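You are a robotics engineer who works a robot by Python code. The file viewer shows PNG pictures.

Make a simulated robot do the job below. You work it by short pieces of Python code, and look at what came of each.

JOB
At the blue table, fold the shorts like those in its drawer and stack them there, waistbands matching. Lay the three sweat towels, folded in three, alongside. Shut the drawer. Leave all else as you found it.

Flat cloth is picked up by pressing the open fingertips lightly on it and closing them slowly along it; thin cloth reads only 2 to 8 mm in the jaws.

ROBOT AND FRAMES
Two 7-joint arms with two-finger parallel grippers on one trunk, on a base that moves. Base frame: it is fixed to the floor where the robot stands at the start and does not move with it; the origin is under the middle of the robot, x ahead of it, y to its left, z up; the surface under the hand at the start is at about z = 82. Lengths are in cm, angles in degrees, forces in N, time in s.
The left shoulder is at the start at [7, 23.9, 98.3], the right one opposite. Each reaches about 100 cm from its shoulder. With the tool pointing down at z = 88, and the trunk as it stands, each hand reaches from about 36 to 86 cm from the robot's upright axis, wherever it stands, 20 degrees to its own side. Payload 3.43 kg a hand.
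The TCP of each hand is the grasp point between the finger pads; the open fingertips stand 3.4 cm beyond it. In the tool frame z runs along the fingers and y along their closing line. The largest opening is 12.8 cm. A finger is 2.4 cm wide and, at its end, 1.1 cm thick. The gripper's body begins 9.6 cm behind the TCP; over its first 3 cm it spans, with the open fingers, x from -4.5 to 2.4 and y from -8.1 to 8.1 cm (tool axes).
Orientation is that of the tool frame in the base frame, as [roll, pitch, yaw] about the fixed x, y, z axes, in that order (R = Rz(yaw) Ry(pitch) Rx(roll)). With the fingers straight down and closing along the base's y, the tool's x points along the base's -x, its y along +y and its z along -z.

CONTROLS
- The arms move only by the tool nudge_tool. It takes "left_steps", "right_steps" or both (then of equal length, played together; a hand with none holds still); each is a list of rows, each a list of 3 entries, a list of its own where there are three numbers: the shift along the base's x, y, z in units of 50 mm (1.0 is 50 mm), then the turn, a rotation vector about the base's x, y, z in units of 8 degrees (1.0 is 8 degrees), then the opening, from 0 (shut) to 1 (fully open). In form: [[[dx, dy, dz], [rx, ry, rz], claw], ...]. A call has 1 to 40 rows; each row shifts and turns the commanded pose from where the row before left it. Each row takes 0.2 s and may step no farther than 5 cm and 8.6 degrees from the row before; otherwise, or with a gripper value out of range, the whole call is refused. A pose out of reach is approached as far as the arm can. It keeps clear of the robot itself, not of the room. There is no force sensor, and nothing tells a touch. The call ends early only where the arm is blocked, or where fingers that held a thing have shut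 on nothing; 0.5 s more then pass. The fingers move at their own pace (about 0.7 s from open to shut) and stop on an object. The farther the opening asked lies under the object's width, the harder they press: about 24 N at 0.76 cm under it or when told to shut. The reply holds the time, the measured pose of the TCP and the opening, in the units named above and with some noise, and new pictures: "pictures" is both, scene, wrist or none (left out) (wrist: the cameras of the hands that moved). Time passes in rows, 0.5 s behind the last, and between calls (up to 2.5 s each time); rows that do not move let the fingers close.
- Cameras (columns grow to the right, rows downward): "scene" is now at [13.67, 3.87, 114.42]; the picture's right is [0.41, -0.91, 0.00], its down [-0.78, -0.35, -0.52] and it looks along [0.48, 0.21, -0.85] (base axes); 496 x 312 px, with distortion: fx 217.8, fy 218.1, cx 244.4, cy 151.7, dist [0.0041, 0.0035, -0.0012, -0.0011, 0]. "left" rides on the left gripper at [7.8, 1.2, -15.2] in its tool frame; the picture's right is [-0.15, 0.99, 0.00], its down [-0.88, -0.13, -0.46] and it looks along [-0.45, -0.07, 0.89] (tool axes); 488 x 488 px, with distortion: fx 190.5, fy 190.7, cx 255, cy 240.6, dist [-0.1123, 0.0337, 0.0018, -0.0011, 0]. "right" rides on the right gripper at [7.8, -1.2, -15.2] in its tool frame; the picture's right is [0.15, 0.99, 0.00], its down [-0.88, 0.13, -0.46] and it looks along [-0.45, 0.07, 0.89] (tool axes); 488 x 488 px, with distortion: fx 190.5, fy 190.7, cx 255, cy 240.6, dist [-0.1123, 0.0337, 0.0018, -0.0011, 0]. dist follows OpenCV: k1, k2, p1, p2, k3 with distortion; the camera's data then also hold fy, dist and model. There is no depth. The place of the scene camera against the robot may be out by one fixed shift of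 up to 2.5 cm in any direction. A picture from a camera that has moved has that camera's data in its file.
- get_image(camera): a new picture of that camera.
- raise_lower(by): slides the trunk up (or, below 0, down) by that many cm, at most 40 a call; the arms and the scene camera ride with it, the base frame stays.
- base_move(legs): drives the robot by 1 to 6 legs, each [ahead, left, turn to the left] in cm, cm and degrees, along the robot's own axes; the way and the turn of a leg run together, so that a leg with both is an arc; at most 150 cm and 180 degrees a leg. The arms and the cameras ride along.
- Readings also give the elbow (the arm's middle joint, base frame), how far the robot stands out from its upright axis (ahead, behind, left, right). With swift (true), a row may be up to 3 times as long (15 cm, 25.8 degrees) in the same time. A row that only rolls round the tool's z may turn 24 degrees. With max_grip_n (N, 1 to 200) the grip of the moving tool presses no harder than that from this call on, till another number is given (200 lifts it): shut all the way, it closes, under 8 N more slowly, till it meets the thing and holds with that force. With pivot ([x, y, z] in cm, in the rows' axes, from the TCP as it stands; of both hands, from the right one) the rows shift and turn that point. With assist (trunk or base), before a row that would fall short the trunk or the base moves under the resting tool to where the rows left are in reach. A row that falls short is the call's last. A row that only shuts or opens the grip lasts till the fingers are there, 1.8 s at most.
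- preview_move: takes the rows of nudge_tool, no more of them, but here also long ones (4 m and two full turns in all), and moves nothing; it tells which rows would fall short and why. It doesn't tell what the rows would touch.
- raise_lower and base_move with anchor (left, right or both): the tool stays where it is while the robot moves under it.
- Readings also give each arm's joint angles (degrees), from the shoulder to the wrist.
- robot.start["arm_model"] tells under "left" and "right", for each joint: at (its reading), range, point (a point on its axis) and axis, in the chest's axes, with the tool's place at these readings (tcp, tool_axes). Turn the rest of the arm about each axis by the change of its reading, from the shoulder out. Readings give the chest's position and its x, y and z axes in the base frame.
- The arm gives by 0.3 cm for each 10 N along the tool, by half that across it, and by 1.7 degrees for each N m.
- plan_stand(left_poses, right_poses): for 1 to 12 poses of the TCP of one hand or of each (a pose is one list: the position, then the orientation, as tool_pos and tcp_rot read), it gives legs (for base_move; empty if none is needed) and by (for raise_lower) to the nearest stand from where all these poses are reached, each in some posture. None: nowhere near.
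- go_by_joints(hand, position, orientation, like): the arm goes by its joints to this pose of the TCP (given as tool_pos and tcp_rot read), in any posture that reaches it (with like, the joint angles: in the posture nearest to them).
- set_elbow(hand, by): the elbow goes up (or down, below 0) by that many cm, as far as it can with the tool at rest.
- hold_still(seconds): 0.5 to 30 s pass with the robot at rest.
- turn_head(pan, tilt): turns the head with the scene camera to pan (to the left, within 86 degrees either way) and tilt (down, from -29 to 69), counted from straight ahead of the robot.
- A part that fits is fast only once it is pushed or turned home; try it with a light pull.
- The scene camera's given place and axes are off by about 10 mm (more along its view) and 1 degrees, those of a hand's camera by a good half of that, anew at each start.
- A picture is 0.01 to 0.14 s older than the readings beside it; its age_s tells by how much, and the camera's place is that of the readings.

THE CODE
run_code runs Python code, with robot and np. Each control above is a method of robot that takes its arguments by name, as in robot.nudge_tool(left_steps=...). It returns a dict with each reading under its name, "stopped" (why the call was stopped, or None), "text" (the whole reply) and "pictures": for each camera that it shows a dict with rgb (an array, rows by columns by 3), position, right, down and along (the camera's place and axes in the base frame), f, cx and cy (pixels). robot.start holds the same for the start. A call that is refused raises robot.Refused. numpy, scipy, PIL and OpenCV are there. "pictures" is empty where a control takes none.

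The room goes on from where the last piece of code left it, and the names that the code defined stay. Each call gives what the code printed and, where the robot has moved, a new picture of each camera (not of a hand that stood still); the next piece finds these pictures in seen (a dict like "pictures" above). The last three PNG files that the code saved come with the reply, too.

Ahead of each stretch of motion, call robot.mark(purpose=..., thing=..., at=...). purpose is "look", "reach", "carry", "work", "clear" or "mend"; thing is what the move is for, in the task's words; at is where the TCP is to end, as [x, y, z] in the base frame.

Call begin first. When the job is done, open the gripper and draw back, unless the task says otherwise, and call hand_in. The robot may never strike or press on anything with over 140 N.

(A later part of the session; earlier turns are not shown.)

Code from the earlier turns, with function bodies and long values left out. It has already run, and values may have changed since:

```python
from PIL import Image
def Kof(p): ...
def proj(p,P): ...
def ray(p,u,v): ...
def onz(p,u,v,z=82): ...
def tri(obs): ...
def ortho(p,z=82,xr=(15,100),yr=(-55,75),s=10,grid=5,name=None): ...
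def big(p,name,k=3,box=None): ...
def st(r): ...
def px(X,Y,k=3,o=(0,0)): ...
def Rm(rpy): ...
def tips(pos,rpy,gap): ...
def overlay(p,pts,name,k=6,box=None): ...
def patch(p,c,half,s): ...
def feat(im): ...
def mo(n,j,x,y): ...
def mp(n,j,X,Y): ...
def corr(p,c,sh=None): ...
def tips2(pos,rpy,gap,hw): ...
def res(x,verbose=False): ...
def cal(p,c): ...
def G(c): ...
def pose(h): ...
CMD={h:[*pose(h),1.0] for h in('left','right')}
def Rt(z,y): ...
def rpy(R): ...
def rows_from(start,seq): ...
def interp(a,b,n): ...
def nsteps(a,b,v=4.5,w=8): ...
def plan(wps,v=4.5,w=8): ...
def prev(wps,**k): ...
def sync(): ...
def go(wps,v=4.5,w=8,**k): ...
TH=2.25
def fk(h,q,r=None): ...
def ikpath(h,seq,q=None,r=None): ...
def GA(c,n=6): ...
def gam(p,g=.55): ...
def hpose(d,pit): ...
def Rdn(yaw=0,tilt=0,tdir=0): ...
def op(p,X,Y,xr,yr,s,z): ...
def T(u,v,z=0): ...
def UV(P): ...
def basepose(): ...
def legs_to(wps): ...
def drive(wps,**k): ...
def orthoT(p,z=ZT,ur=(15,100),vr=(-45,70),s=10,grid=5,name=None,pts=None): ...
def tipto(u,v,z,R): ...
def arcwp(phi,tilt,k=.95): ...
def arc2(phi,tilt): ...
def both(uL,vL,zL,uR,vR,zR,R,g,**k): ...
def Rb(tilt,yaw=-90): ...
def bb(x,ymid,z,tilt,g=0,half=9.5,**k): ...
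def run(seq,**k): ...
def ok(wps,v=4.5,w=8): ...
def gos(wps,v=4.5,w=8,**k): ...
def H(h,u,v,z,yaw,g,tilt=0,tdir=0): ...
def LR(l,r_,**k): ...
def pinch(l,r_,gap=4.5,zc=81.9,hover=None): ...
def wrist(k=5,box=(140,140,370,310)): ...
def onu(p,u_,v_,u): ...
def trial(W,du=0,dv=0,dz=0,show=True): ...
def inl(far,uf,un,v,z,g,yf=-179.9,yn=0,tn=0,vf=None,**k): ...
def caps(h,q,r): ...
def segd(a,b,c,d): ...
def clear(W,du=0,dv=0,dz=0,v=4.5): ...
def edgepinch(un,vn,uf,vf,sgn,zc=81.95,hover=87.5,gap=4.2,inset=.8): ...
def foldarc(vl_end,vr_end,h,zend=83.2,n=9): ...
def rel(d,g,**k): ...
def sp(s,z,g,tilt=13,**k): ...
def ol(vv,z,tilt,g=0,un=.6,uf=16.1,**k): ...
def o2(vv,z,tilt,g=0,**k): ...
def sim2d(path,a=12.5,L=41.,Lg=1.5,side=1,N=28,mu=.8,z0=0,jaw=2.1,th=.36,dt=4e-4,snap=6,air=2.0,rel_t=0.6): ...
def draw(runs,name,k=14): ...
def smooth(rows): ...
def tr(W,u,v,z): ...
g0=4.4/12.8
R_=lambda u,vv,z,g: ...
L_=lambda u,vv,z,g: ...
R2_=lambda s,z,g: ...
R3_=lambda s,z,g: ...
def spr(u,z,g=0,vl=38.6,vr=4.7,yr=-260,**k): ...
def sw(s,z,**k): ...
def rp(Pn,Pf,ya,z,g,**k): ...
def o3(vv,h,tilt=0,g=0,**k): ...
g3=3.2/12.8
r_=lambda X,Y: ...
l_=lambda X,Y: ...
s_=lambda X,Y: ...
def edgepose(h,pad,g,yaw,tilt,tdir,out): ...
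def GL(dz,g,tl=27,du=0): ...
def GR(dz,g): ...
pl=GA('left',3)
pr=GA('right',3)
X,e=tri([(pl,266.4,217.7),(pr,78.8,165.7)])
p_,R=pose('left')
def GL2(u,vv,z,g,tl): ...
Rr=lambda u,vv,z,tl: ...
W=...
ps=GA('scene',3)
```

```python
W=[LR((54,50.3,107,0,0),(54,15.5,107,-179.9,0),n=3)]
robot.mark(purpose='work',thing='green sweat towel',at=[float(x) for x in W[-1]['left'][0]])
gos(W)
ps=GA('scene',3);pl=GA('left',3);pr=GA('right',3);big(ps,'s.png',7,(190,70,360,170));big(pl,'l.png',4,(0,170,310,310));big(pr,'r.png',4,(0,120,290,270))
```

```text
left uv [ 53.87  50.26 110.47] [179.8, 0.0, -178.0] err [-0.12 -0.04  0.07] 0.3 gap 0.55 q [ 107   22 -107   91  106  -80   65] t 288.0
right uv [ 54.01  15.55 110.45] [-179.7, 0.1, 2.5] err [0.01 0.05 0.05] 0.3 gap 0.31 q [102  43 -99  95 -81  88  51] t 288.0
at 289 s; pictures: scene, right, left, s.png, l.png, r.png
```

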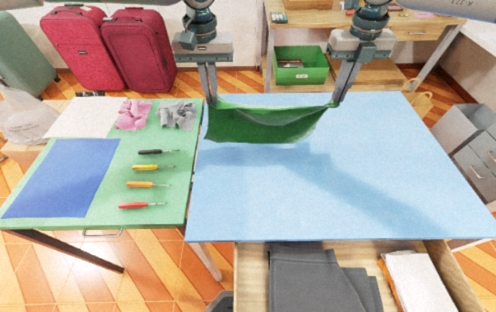

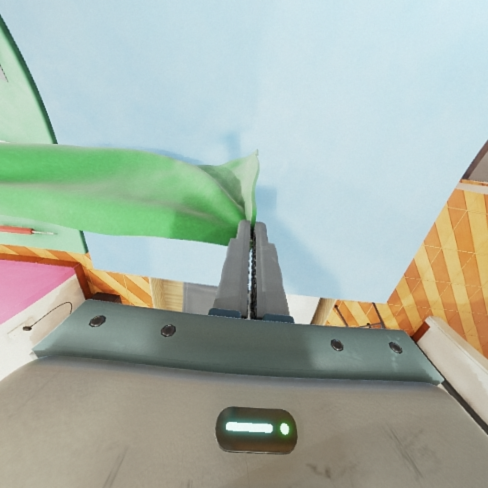

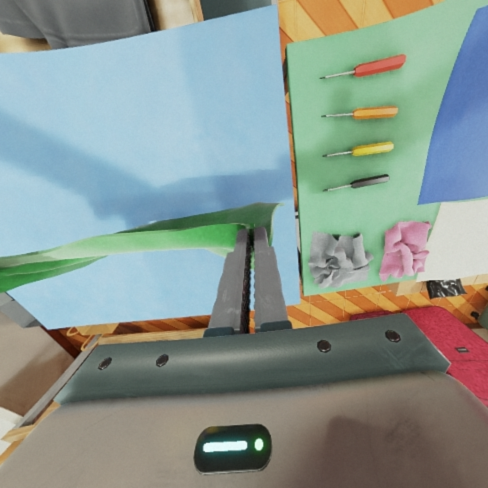

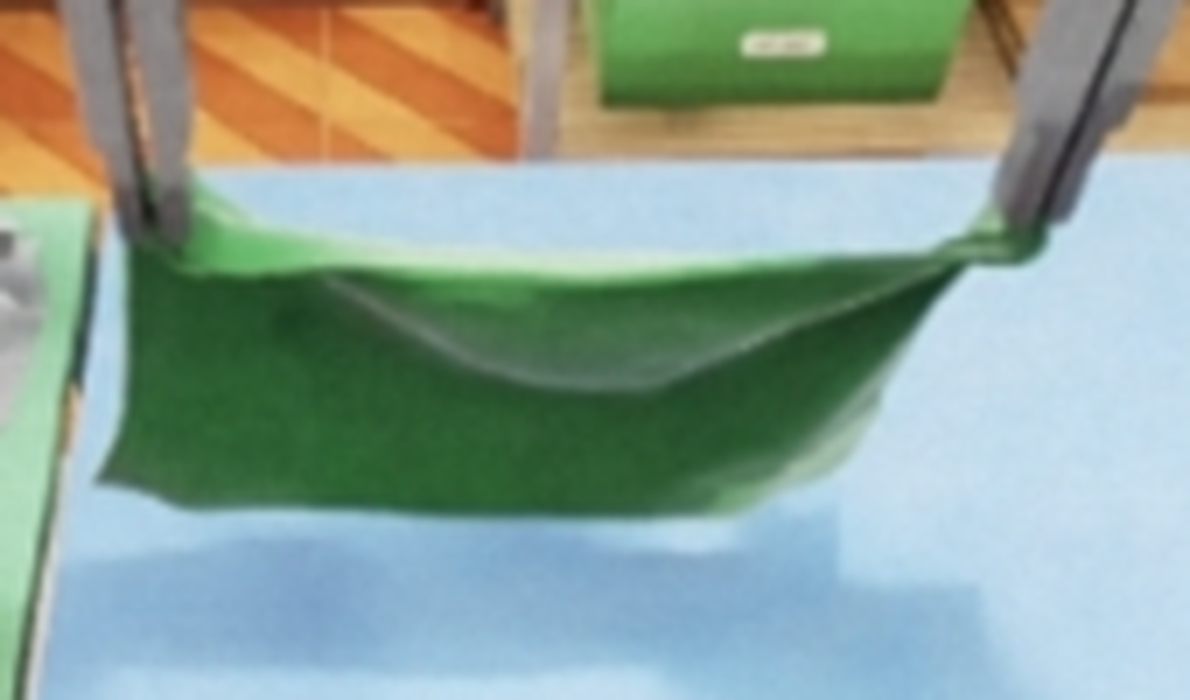

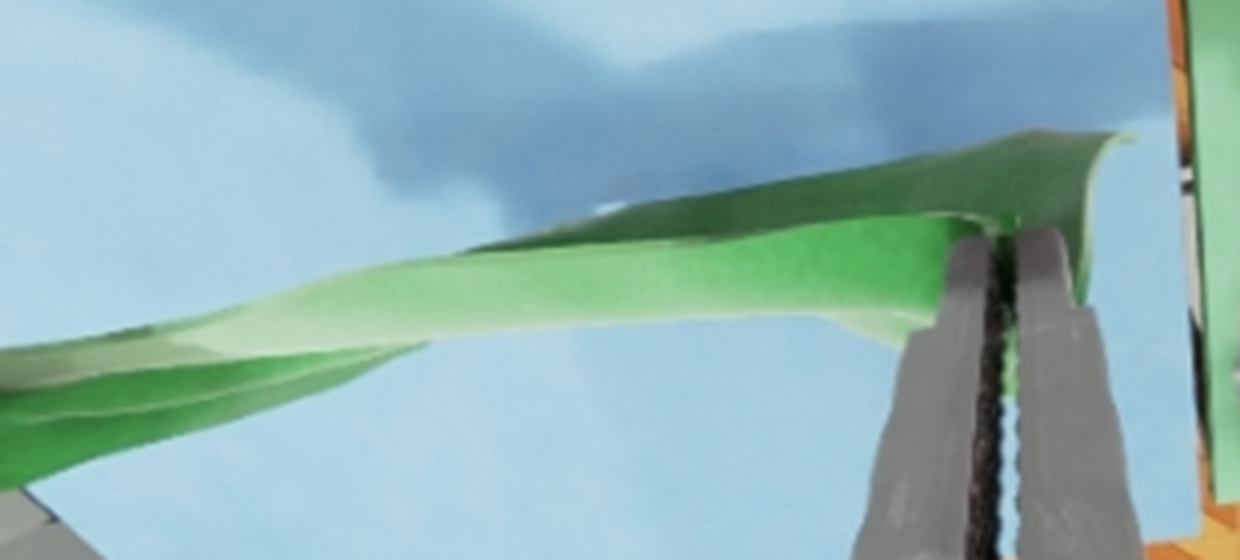

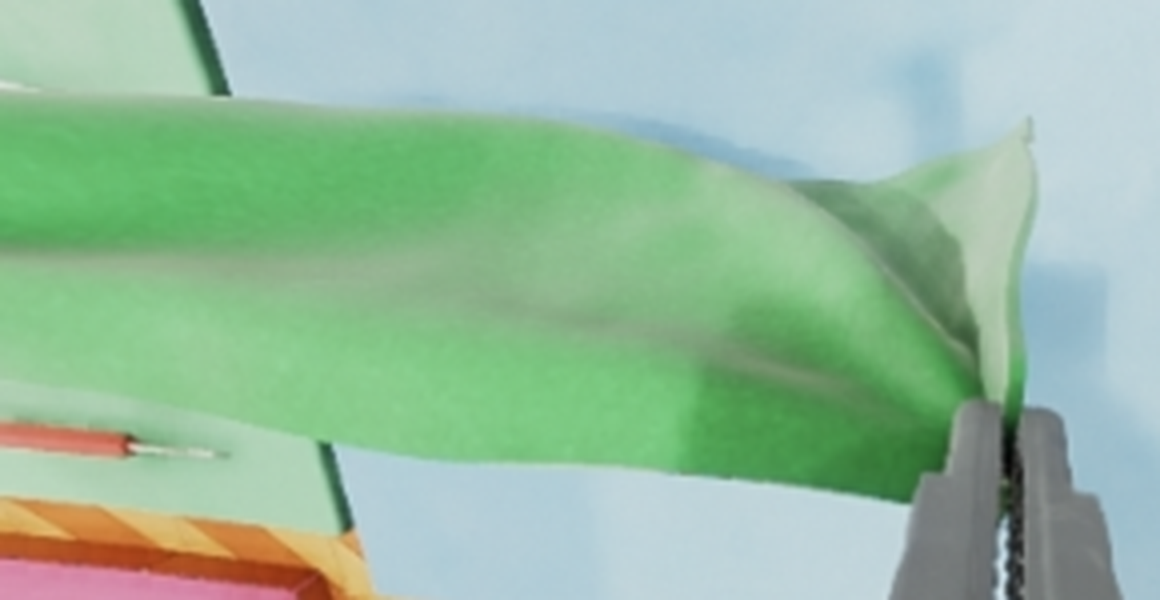

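```python
for obs in([(ps,203.3,138.4),(pl,283.3,203.8)],[(ps,315,127),(pr,257,149.3)],[(ps,310,136),(pr,257,149.3)],[(ps,216,142.3),(pl,258,202)]):
    X,e=tri(obs);print(UV(X),e)
for u in(52,54,56): print(u,onu(ps,265,143.5,u),onu(ps,290,143.5,u))
```

```text
[56.44 55.83 88.48] [array([-0.2,  0. ]), array([-0.3,  0.1])]
[61.25 15.62 88.45] [array([-0.7, -0.2]), array([1.3, 0.9])]
[61.31 15.9  83.33] [array([0.2, 0.1]), array([-0.4, -0.3])]
[55.54 51.19 87.41] [array([ 0.5, -0.2]), array([ 0.8, -0.4])]
52 [52.  34.5 90.5] [52.  26.1 90.3]
54 [54.  34.2 88.1] [54.  25.4 87.9]
56 [56.  33.9 85.7] [56.  24.8 85.5]
at 289 s; pictures: none, as the robot has not moved
```

```python
def sg(u,z,g=0,o=0,**k): return LR((u,50.2+o,z,0,g),(u,15.1-o,z,-179.9,g),**k)
W=[sg(52.3,104.8),sg(49.3,102.3),sg(45.8,99.1),sg(42.3,95.6),sg(39,92.2),sg(36,88.9),sg(33.4,86),sg(31.6,84),sg(30.4,82.95)]
W2=[sg(30.4,83.2,4/12.8,1.9,n=2),sg(30.4,84.2,g0,4),sg(30.6,88,g0,4.5),LR((32,47,91,0,g0),(48,22,91,-179.9,g0)),inl('right',50.5,32.5,41.5,91,g0)]
print(clear(W+W2))
robot.mark(purpose='work',thing='green sweat towel',at=[float(x) for x in W[-1]['left'][0]])
gos(W+W2)
ps=GA('scene',6);pl=GA('left',6);pr=GA('right',6)
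im=[orthoT(p_,82.0,(20,62),(6,60),9,5) for p_ in(ps,pl,pr)]
M=Image.new('RGB',(im[0].width*3,im[0].height));[M.paste(x,(i*im[0].width,0)) for i,x in enumerate(im)];M.save('o.png')
```

```text
([19, 19, 19, 19, 19, 19, 19, 19, 19, 19, 19, 19, 21, 23, 27, 28, 24, 21, 18, 15, 14, 11, 8, 7, 8, 7], np.float64(0.0))
left uv [32.37 41.46 94.39] [-179.9, 0.1, -177.7] err [-0.13 -0.04 -0.01] 0.1 gap 4.37 q [  96   12 -114  122   82  -68  110] t 295.1
right uv [50.56 41.54 94.49] [179.9, 0.0, 2.4] err [0.06 0.04 0.09] 0.1 gap 4.42 q [  88   14 -102   90  -93   77   76] t 295.1
at 295 s; pictures: scene, right, left, o.png
```

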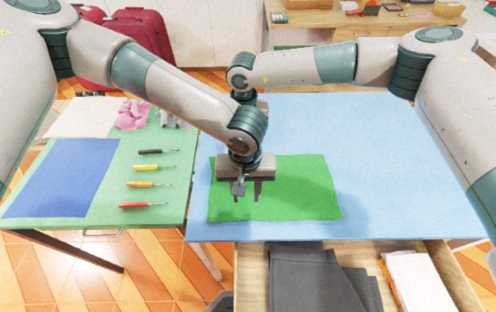

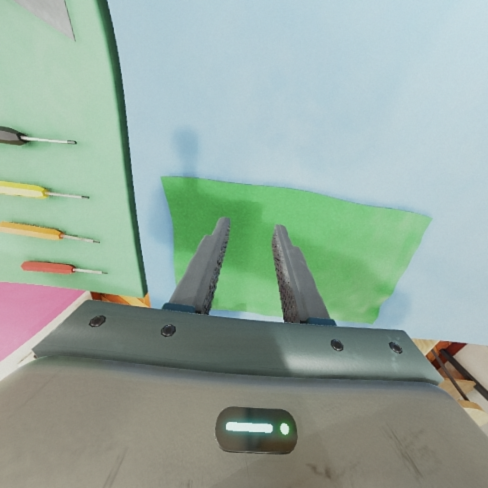

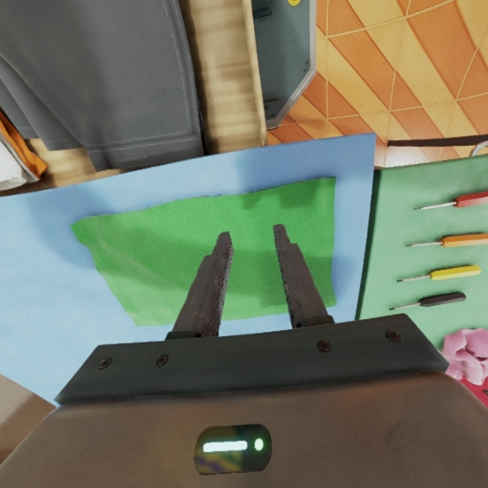

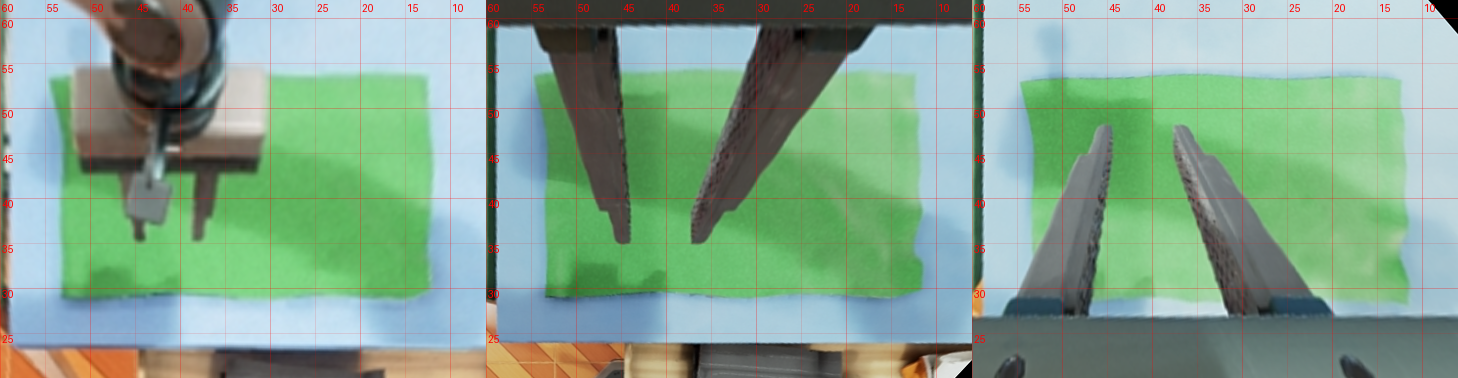

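```python
Pn,Pf,ya=(32.75,40.9),(49.75,41.5),2;g_=4.4/12.8
W=[rp(Pn,Pf,ya,86,g_),rp(Pn,Pf,ya,83.2,g_,v=2.8),rp(Pn,Pf,ya,81.92,g_,v=.7),rp(Pn,Pf,ya,81.92,0,n=7),{'n':2}]
print(clear(W))
robot.mark(purpose='reach',thing='green sweat towel',at=[float(x) for x in W[-2]['left'][0]])
gos(W)
wrist(5,(140,140,370,330))
```

```text
([7, 6, 6, 6, 6, 6, 6, 6, 6, 6, 6, 6, 6, 6], np.float64(0.0))
left uv [32.69 40.79 85.73] [-179.6, 0.1, -175.8] err [-0.06 -0.11  0.41] 0.4 gap 0.68 q [  88   10 -120  115   73  -64  112] t 303.3
right uv [49.82 41.54 85.85] [-179.9, -0.1, 4.4] err [0.07 0.04 0.53] 0.2 gap 0.7 q [  81   13 -106   86  -98   71   74] t 303.3
at 303 s; pictures: scene, right, left, w.png
```

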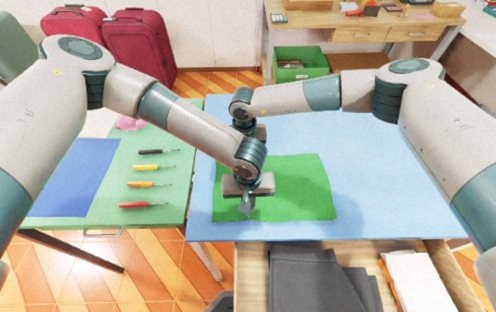

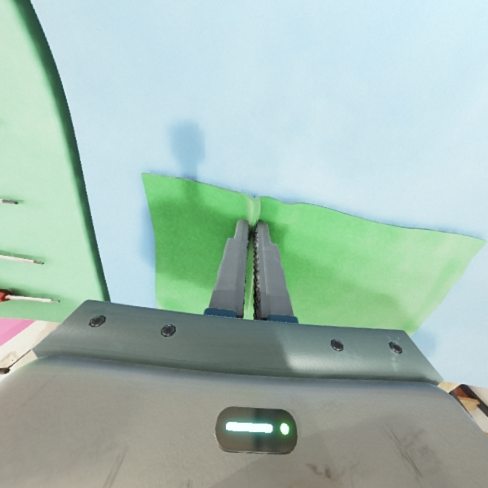

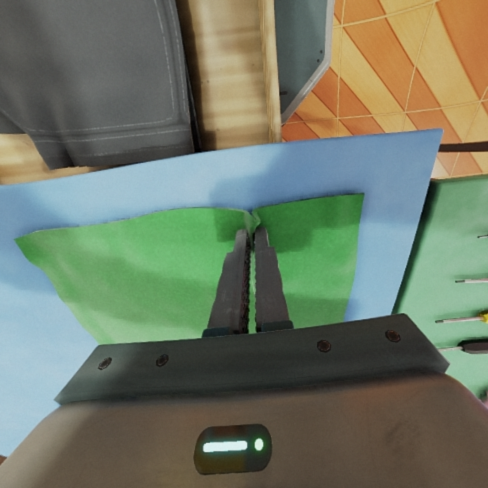

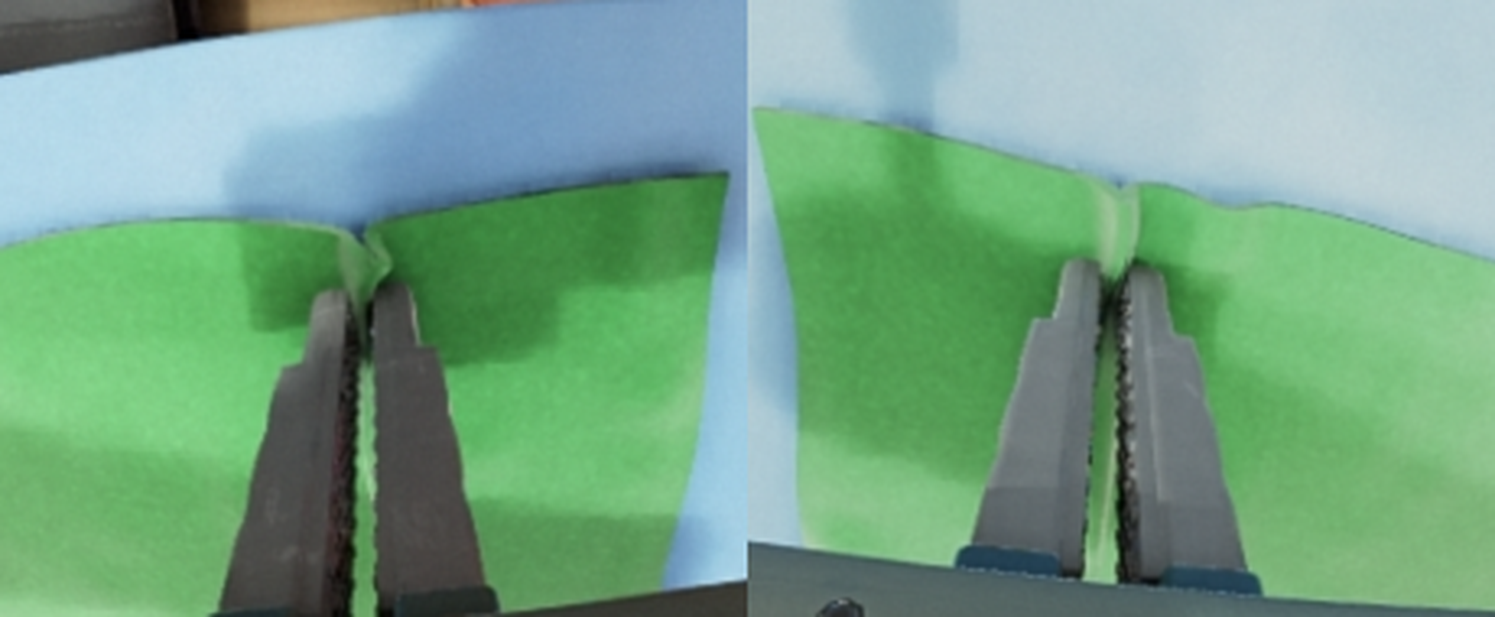

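```python
W=[rp(Pn,Pf,ya,85,0,v=3),rp((31.5,38),(48.5,38.3),1,98,0),rp((27.4,38),(44.45,38),0,112.5,0)]
print(clear(W))
robot.mark(purpose='carry',thing='green sweat towel',at=[float(x) for x in T(.6,-.8,115.9)])
gos(W)
b=T(-37,3,0);drive([(b[0],b[1],TH)])
print(UV(CMD['left'][0]),UV(CMD['right'][0]))
```

```text
([6, 6, 6, 6, 6, 6, 6, 6, 6], np.float64(0.0))
left uv [ 27.33  37.98 115.88] [-179.9, 0.1, -177.7] err [-0.07 -0.03 -0.02] 0.1 gap 0.44 q [114  10 -94 124 110 -77 112] t 306.3
right uv [ 44.52  37.98 115.97] [-179.8, 0.0, 2.5] err [ 0.07 -0.02  0.07] 0.2 gap 0.52 q [106  22 -93 105 -75  89  82] t 306.3
stopped: None | clock: 309.4 | left_tool_pos: [1.06, -0.6, 115.87] | left_tcp_rot: [-179.8, 0.0, -177.2] | left_finger_gap: 0.44 | right_tool_pos: [18.25, 0.29, 115.87] | right_tcp_rot: [-179.9, 0.1, 3.1] | right_finger_gap: 0.52 | robot x, y, heading: [-36.4, 1.52, 2.3] | chest position: [-35.89, 1.65, 128.31]
[  1.04  -0.64 115.87] [ 18.25  -0.43 115.87]
at 309 s; pictures: scene, right, left
```

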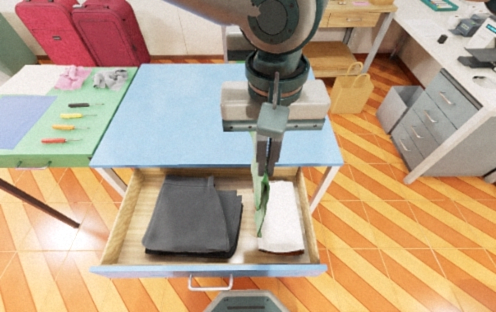

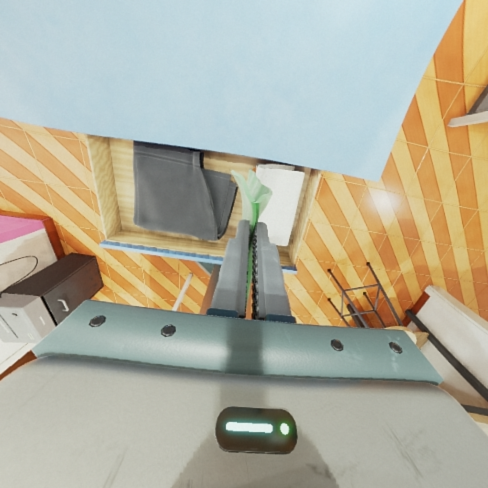

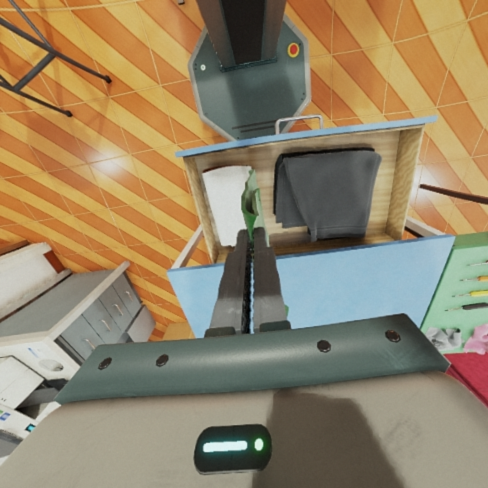

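```python
ps=GA('scene',2);pl=GA('left',2);pr=GA('right',2)
big(pl,'l.png',10,(200,155,290,240));big(pr,'r.png',10,(215,150,305,235));big(ps,'s.png',10,(235,155,315,260))
```

```text
at 312 s; pictures: l.png, r.png, s.png
```

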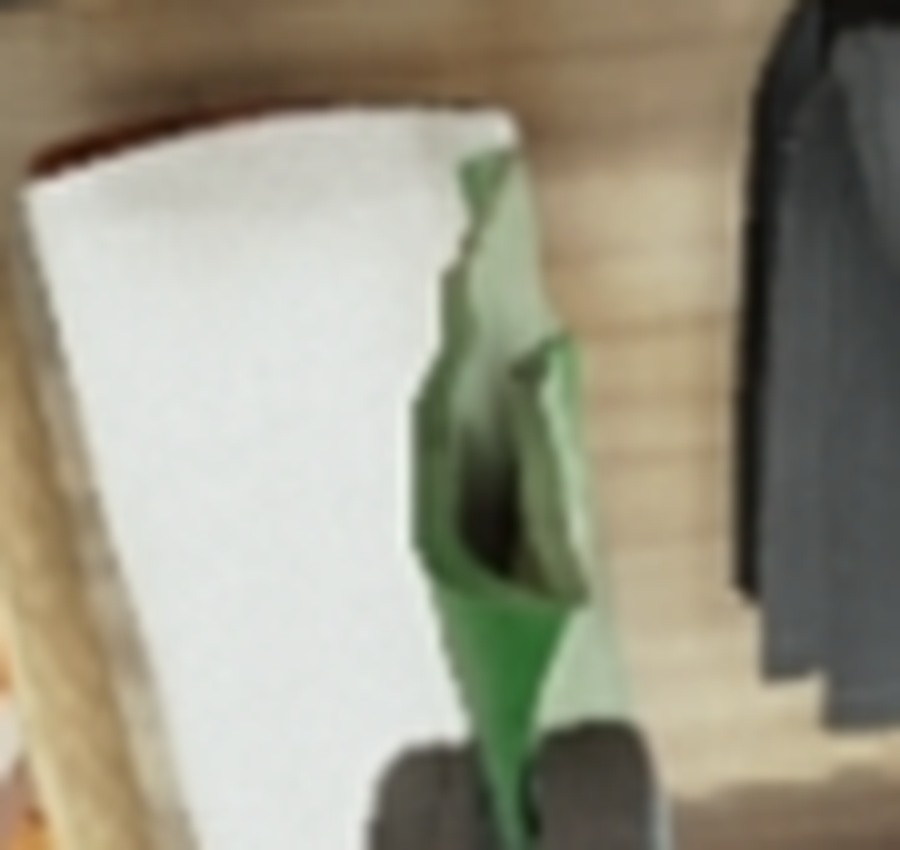

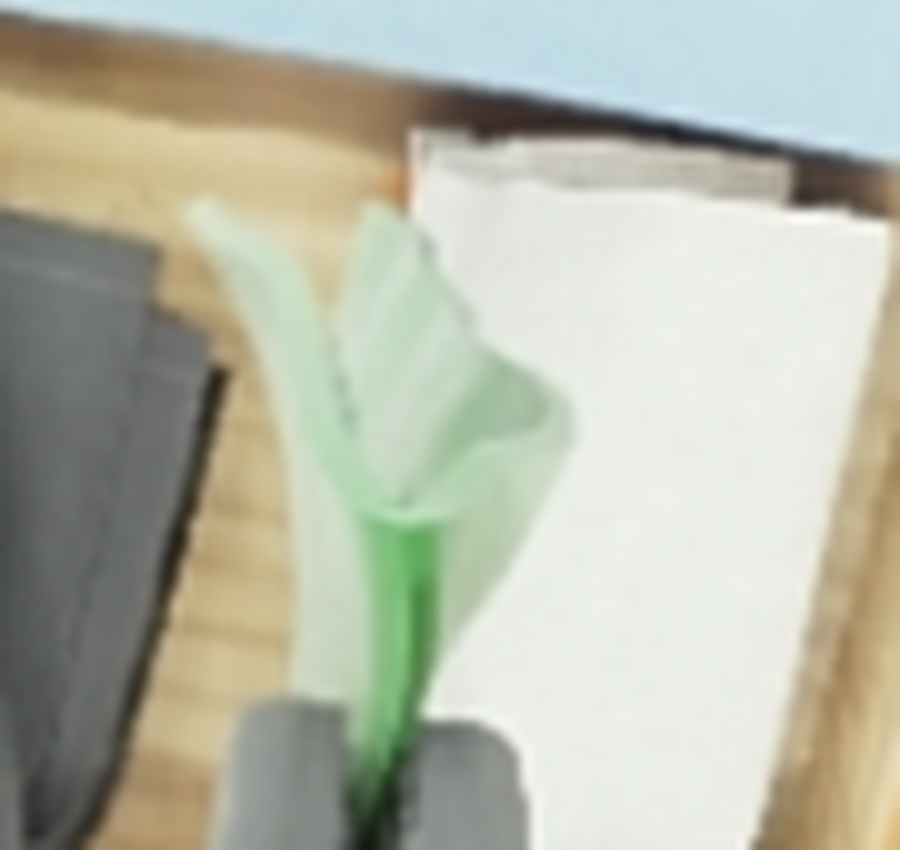

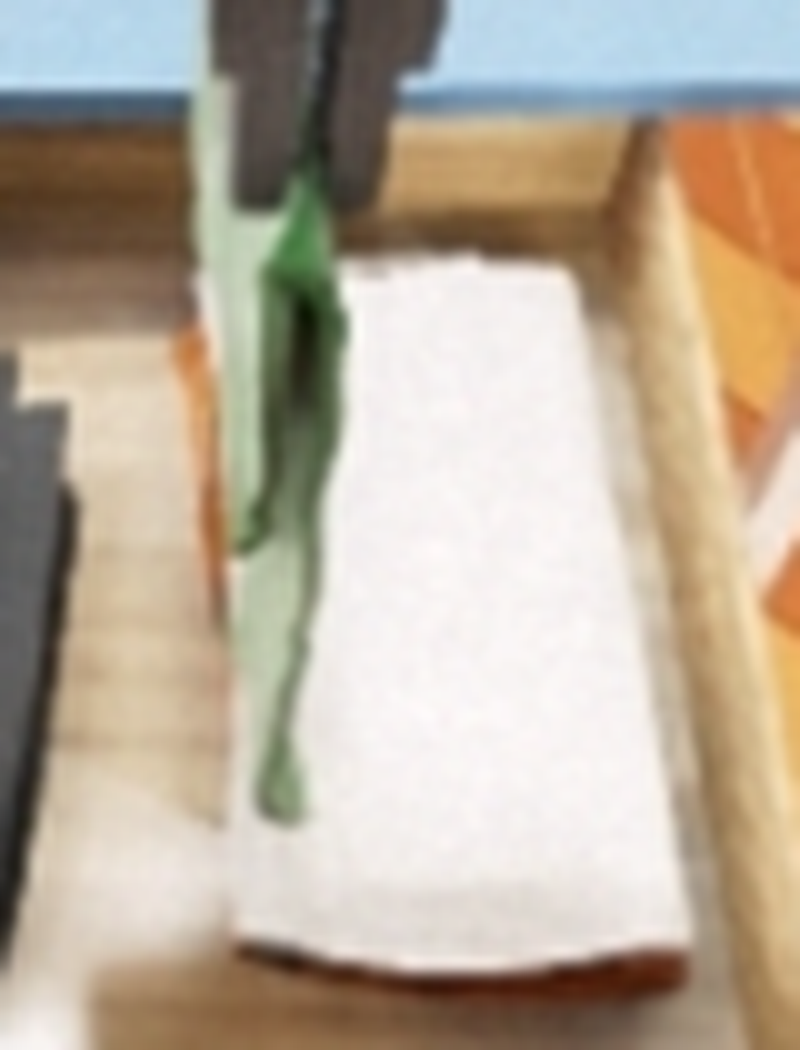

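```python
for n,o in dict(corner=[(pl,245.7,170.8),(ps,264.3,236.7)],wl=[(pl,250.3,165.8),(ps,258,248)],wr=[(pl,201.8,173.5),(ps,303.8,249.3)],wfr=[(pr,303.5,172.3),(ps,291.5,181.3)],wfl=[(pr,256,162.6),(ps,254,181.8)]).items():
    X,e=tri(o);print(n,UV(X),e)
print(UV(onz(pr,251.5,169.8,84.5)),UV(onz(pl,245.7,170.8,84.5)))
```

```text
corner [-2.9  -2.25 85.22] [array([-0.8,  0. ]), array([-0.7, -0.1])]
wl [-2.73 -1.25 72.88] [array([ 0.1, -0. ]), array([0.1, 0. ])]
wr [ -2.55 -16.35  70.12] [array([ 0., -0.]), array([ 0., -0.])]
wfr [ 21.28 -15.    72.9 ] [array([0.5, 0.1]), array([-0.4,  0.1])]
wfl [21.55 -0.77 72.34] [array([-0.1, -0. ]), array([0.1, 0. ])]
[20.75  0.21 84.5 ] [-2.8  -2.11 84.5 ]
at 312 s; pictures: none, as the robot has not moved
```

```python
z0=72.3
def o3(vv,h,tilt=0,g=0,**k): return ol(vv,z0+h,tilt,g,.55,17.7,**k)
W=[o3(-.8,32.8),o3(-.8,30.2),o3(-1.0,29.1),o3(-3.3,28.2),o3(-6.3,26.6),o3(-8.9,23.9),o3(-11.2,20.8),o3(-13.1,17.7),o3(-13.9,15.1)]
print(clear(W))
robot.mark(purpose='work',thing='green sweat towel',at=[float(x) for x in W[-1]['left'][0]])
gos(W)
ps=GA('scene',3);pl=GA('left',3);pr=GA('right',3)
big(pl,'l.png',7,(200,150,340,300));big(pr,'r.png',7,(160,140,300,290));big(ps,'s.png',10,(240,165,330,265))
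```

```text
([6, 6, 6, 6, 6, 6, 6, 6, 6, 6], np.float64(0.0))
left uv [  0.41 -14.12  90.83] [180.0, 0.0, -177.7] err [-0.14 -0.22  0.03] 0.1 gap 0.44 q [  91  -13 -113  105   85  -67  118] t 314.4
right uv [ 17.58 -14.11  90.83] [-179.8, -0.2, 2.4] err [-0.11 -0.22  0.03] 0.3 gap 0.52 q [  86   38 -107  112 -101   73   77] t 314.4
at 316 s; pictures: scene, right, left, l.png, r.png, s.png
```

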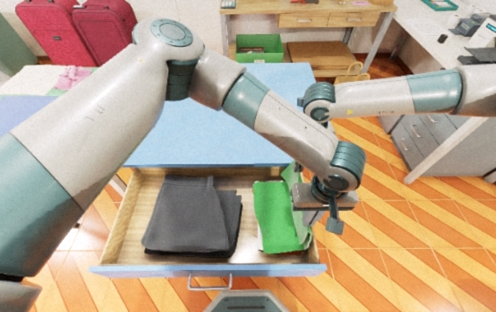

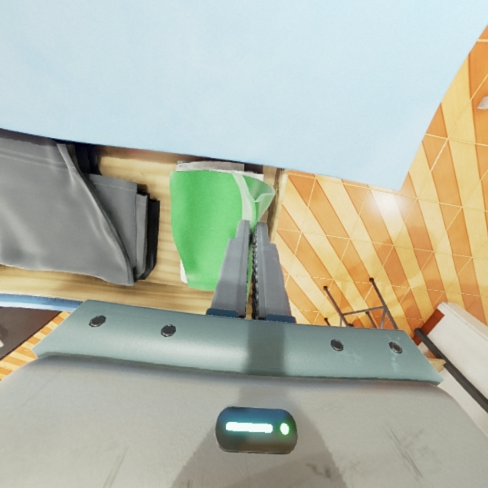

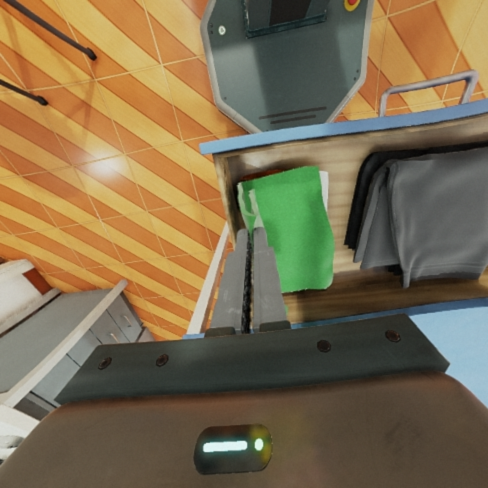

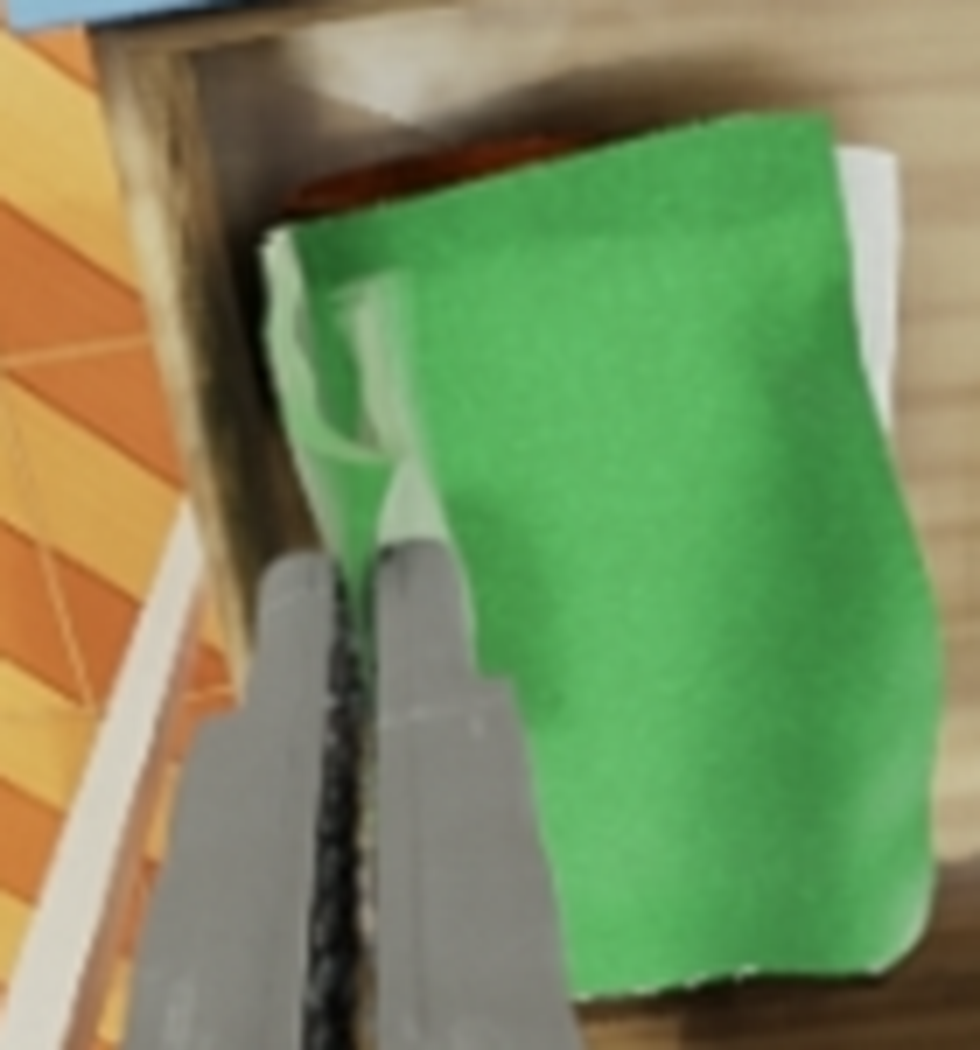

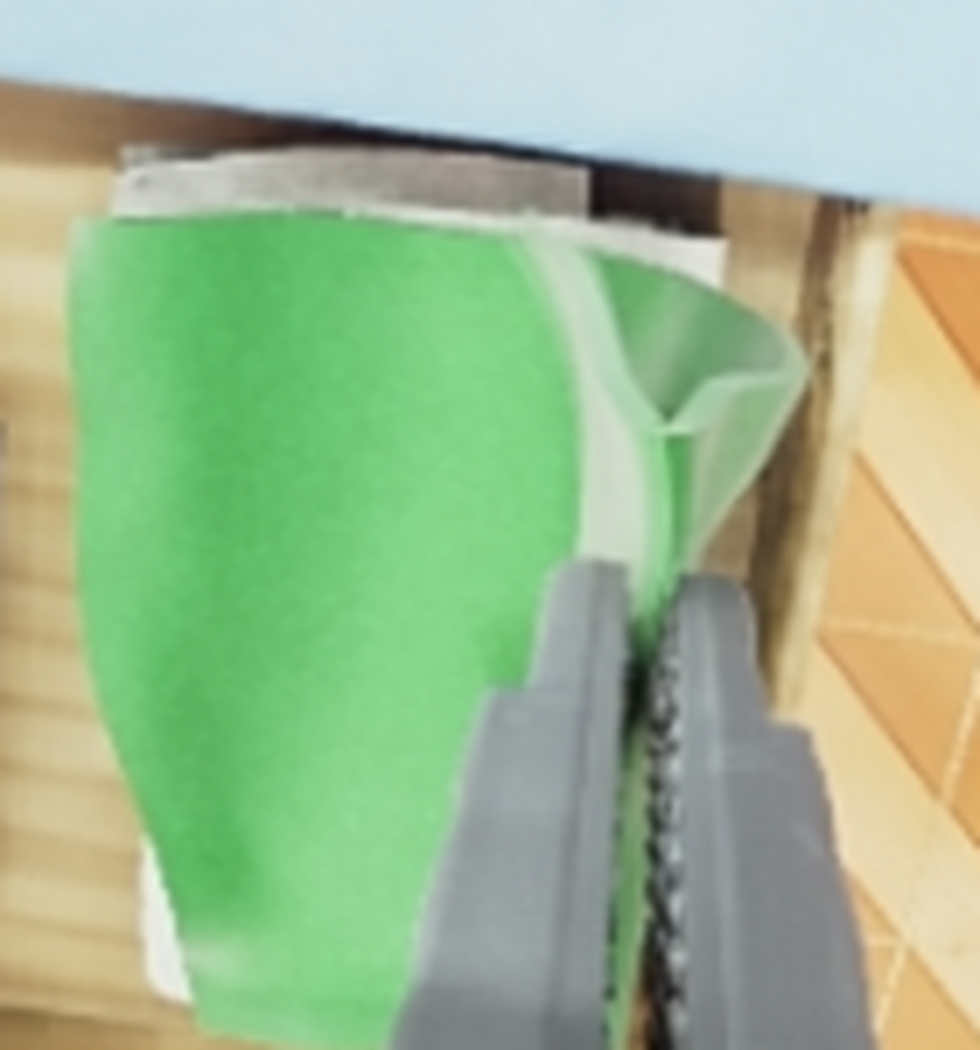

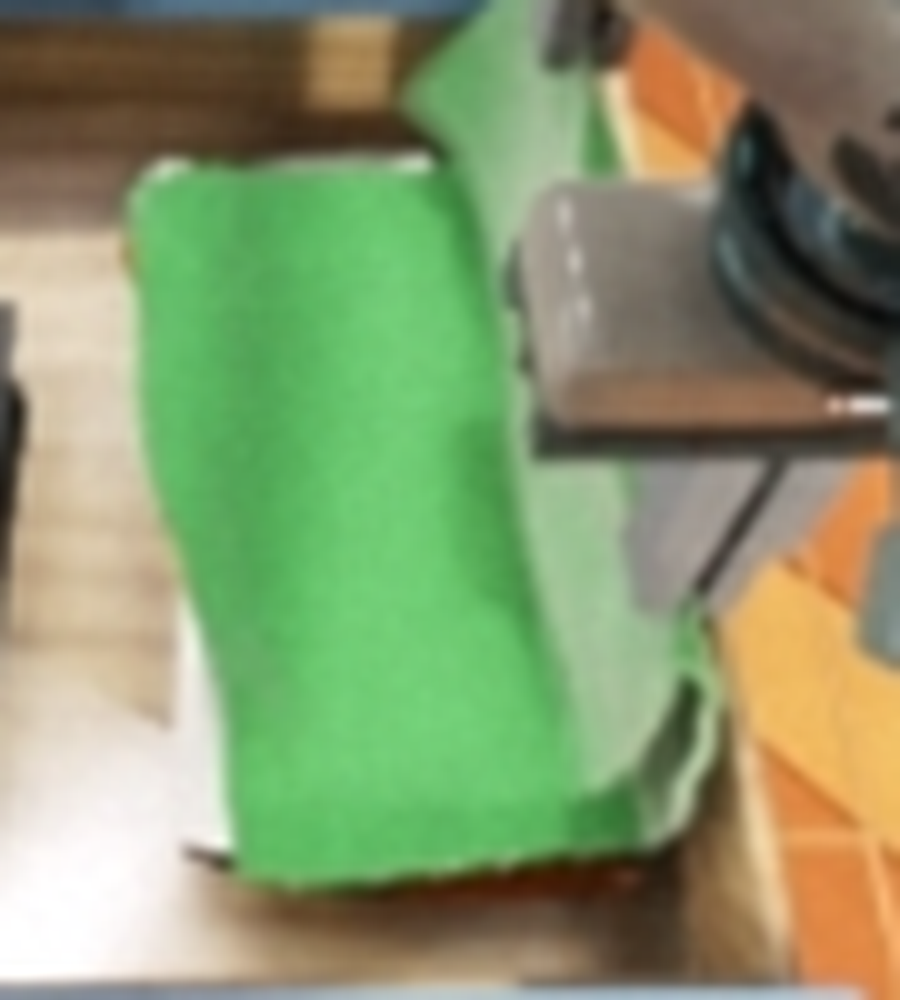

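```python
W=[o3(-13.3,13.0,3),o3(-11.4,10.5,9),o3(-8.8,7.7,15),o3(-6.2,5.1,20),o3(-4.1,3.3,24),o3(-2.8,2.2,25)]
print(clear(W))
robot.mark(purpose='work',thing='green sweat towel',at=[float(x) for x in W[-1]['left'][0]])
gos(W)
ps=GA('scene',3);pl=GA('left',3);pr=GA('right',3)
big(pl,'l.png',7,(140,170,300,310));big(pr,'r.png',7,(210,160,370,300));big(ps,'s.png',10,(240,165,330,265))
```

```text
([6, 6, 6, 6, 6, 6], np.float64(0.0))
left uv [ 0.56 -1.46 77.64] [-155.0, 0.1, -177.6] err [ 0.02 -0.1   0.06] 0.2 gap 0.42 q [  74   16 -125  118   40  -44  124] t 318.4
right uv [17.63 -1.49 77.59] [155.0, -0.2, 2.6] err [-0.06 -0.13  0.01] 0.4 gap 0.49 q [  75    4 -116   82 -105   86   86] t 318.4
at 318 s; pictures: scene, right, left, l.png, r.png, s.png
```

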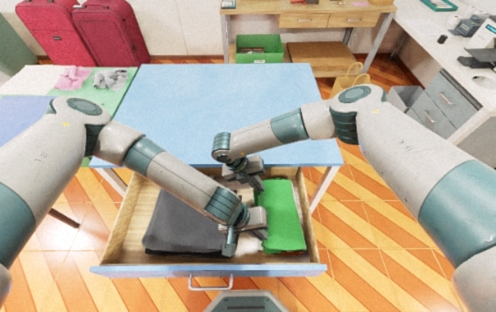

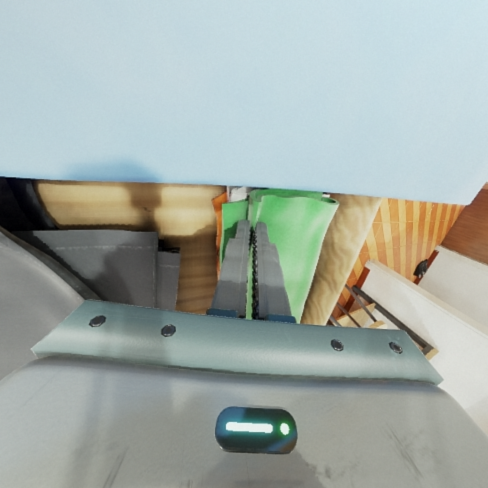

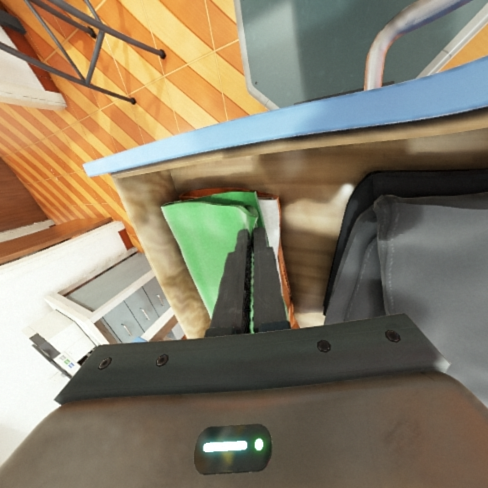

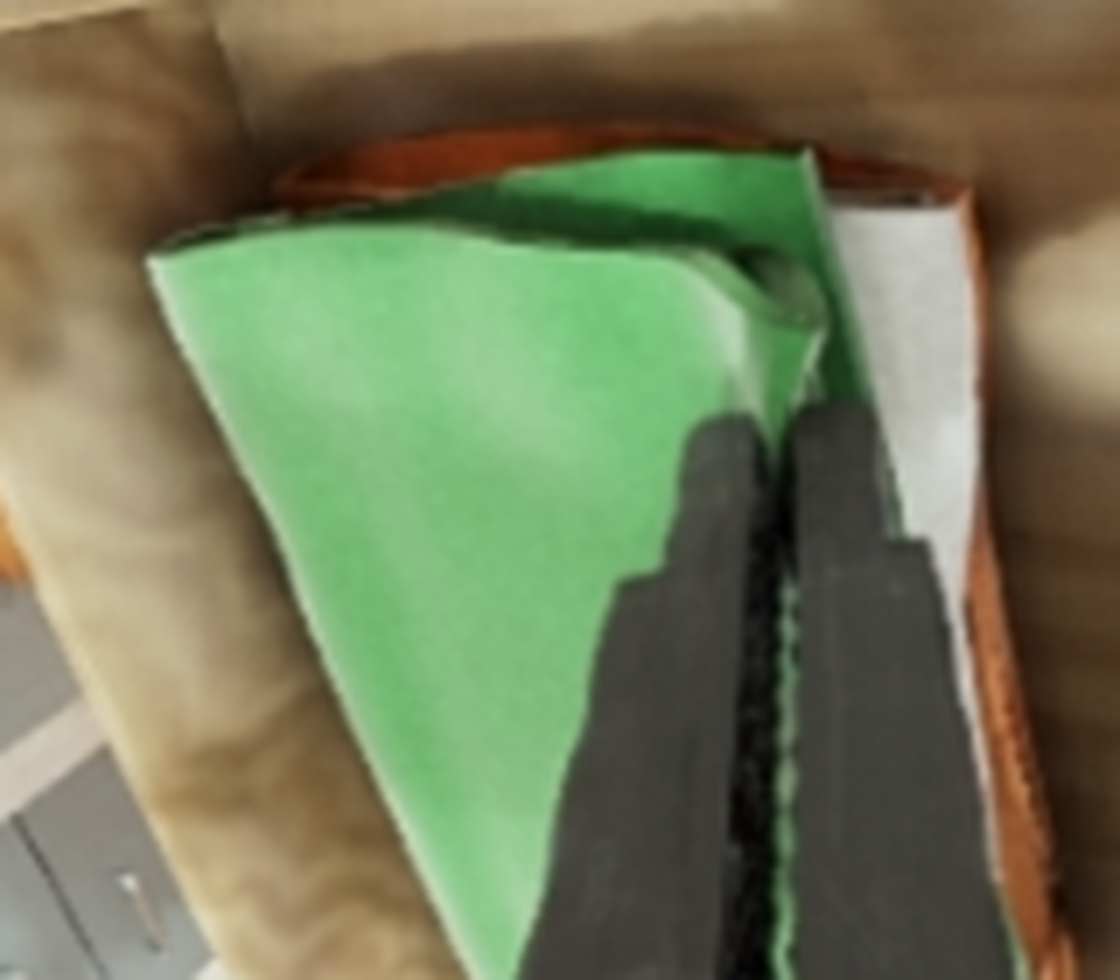

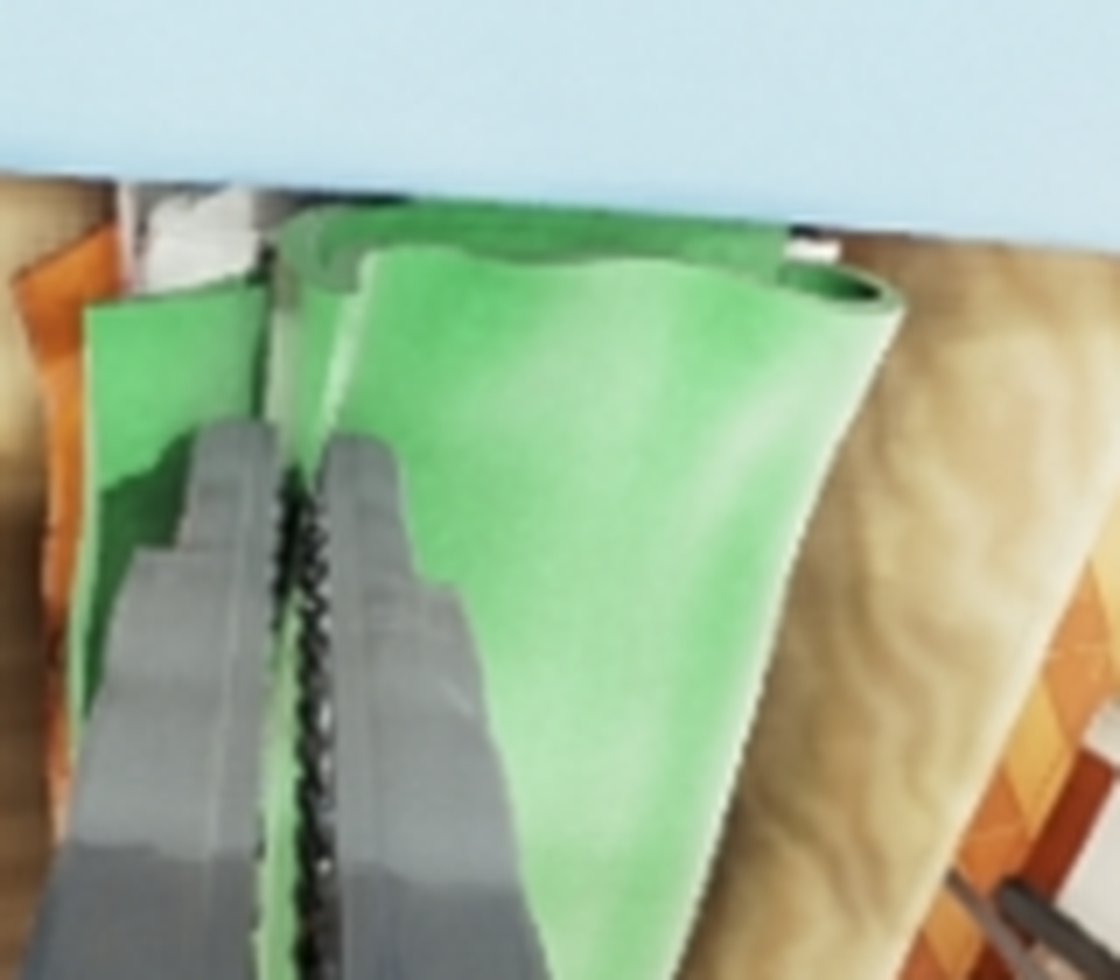

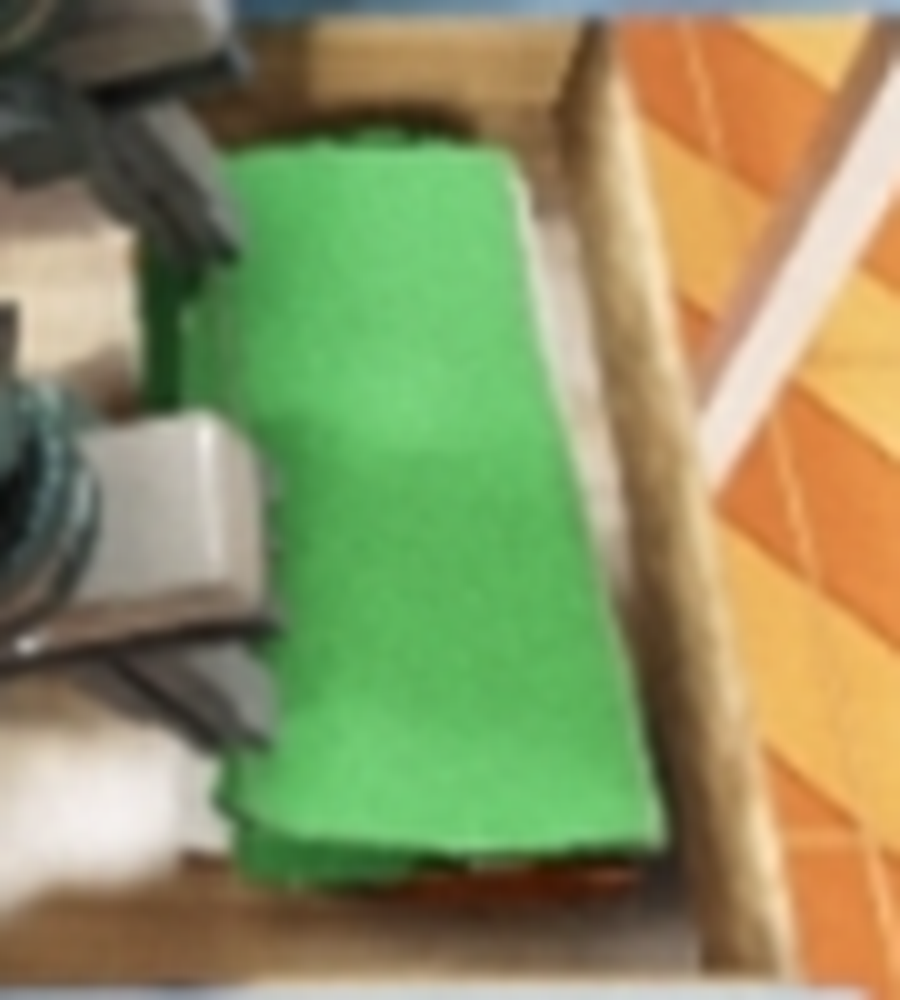

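```python
W=[o3(-2.7,1.9,25),o3(-1.6,2.6,25,g3,n=2),o3(-.6,4.7,22,g3),o3(-.5,9.5,10,g3,v=3.5)]
print(clear(W))
robot.mark(purpose='clear',thing='green sweat towel',at=[float(x) for x in W[-1]['left'][0]])
gos(W)
ps=GA('scene',3);pl=GA('left',4);pr=GA('right',4)
a=orthoT(pl,73.5,(-10,27),(-20,8),18,2);b=orthoT(pr,73.5,(-10,27),(-20,8),18,2)
M=Image.new('RGB',(a.width*2,a.height));M.paste(a,(0,0));M.paste(b,(a.width,0));M.save('o.png')
wrist(6,(160,150,350,330))
```

```text
([6, 6, 6, 6, 6, 6], np.float64(0.0))
left uv [ 5.300e-01 -3.000e-02  8.516e+01] [-170.1, -0.1, -177.4] err [-0.02 -0.12  0.01] 0.4 gap 3.25 q [  88    8 -124  124   60  -55  125] t 320.2
right uv [ 1.770e+01 -2.000e-02  8.517e+01] [170.2, -0.2, 2.2] err [ 0.01 -0.11  0.02] 0.3 gap 3.2 q [  80   13 -108   96 -103   81   88] t 320.2
at 320 s; pictures: scene, right, left, o.png, w.png
```

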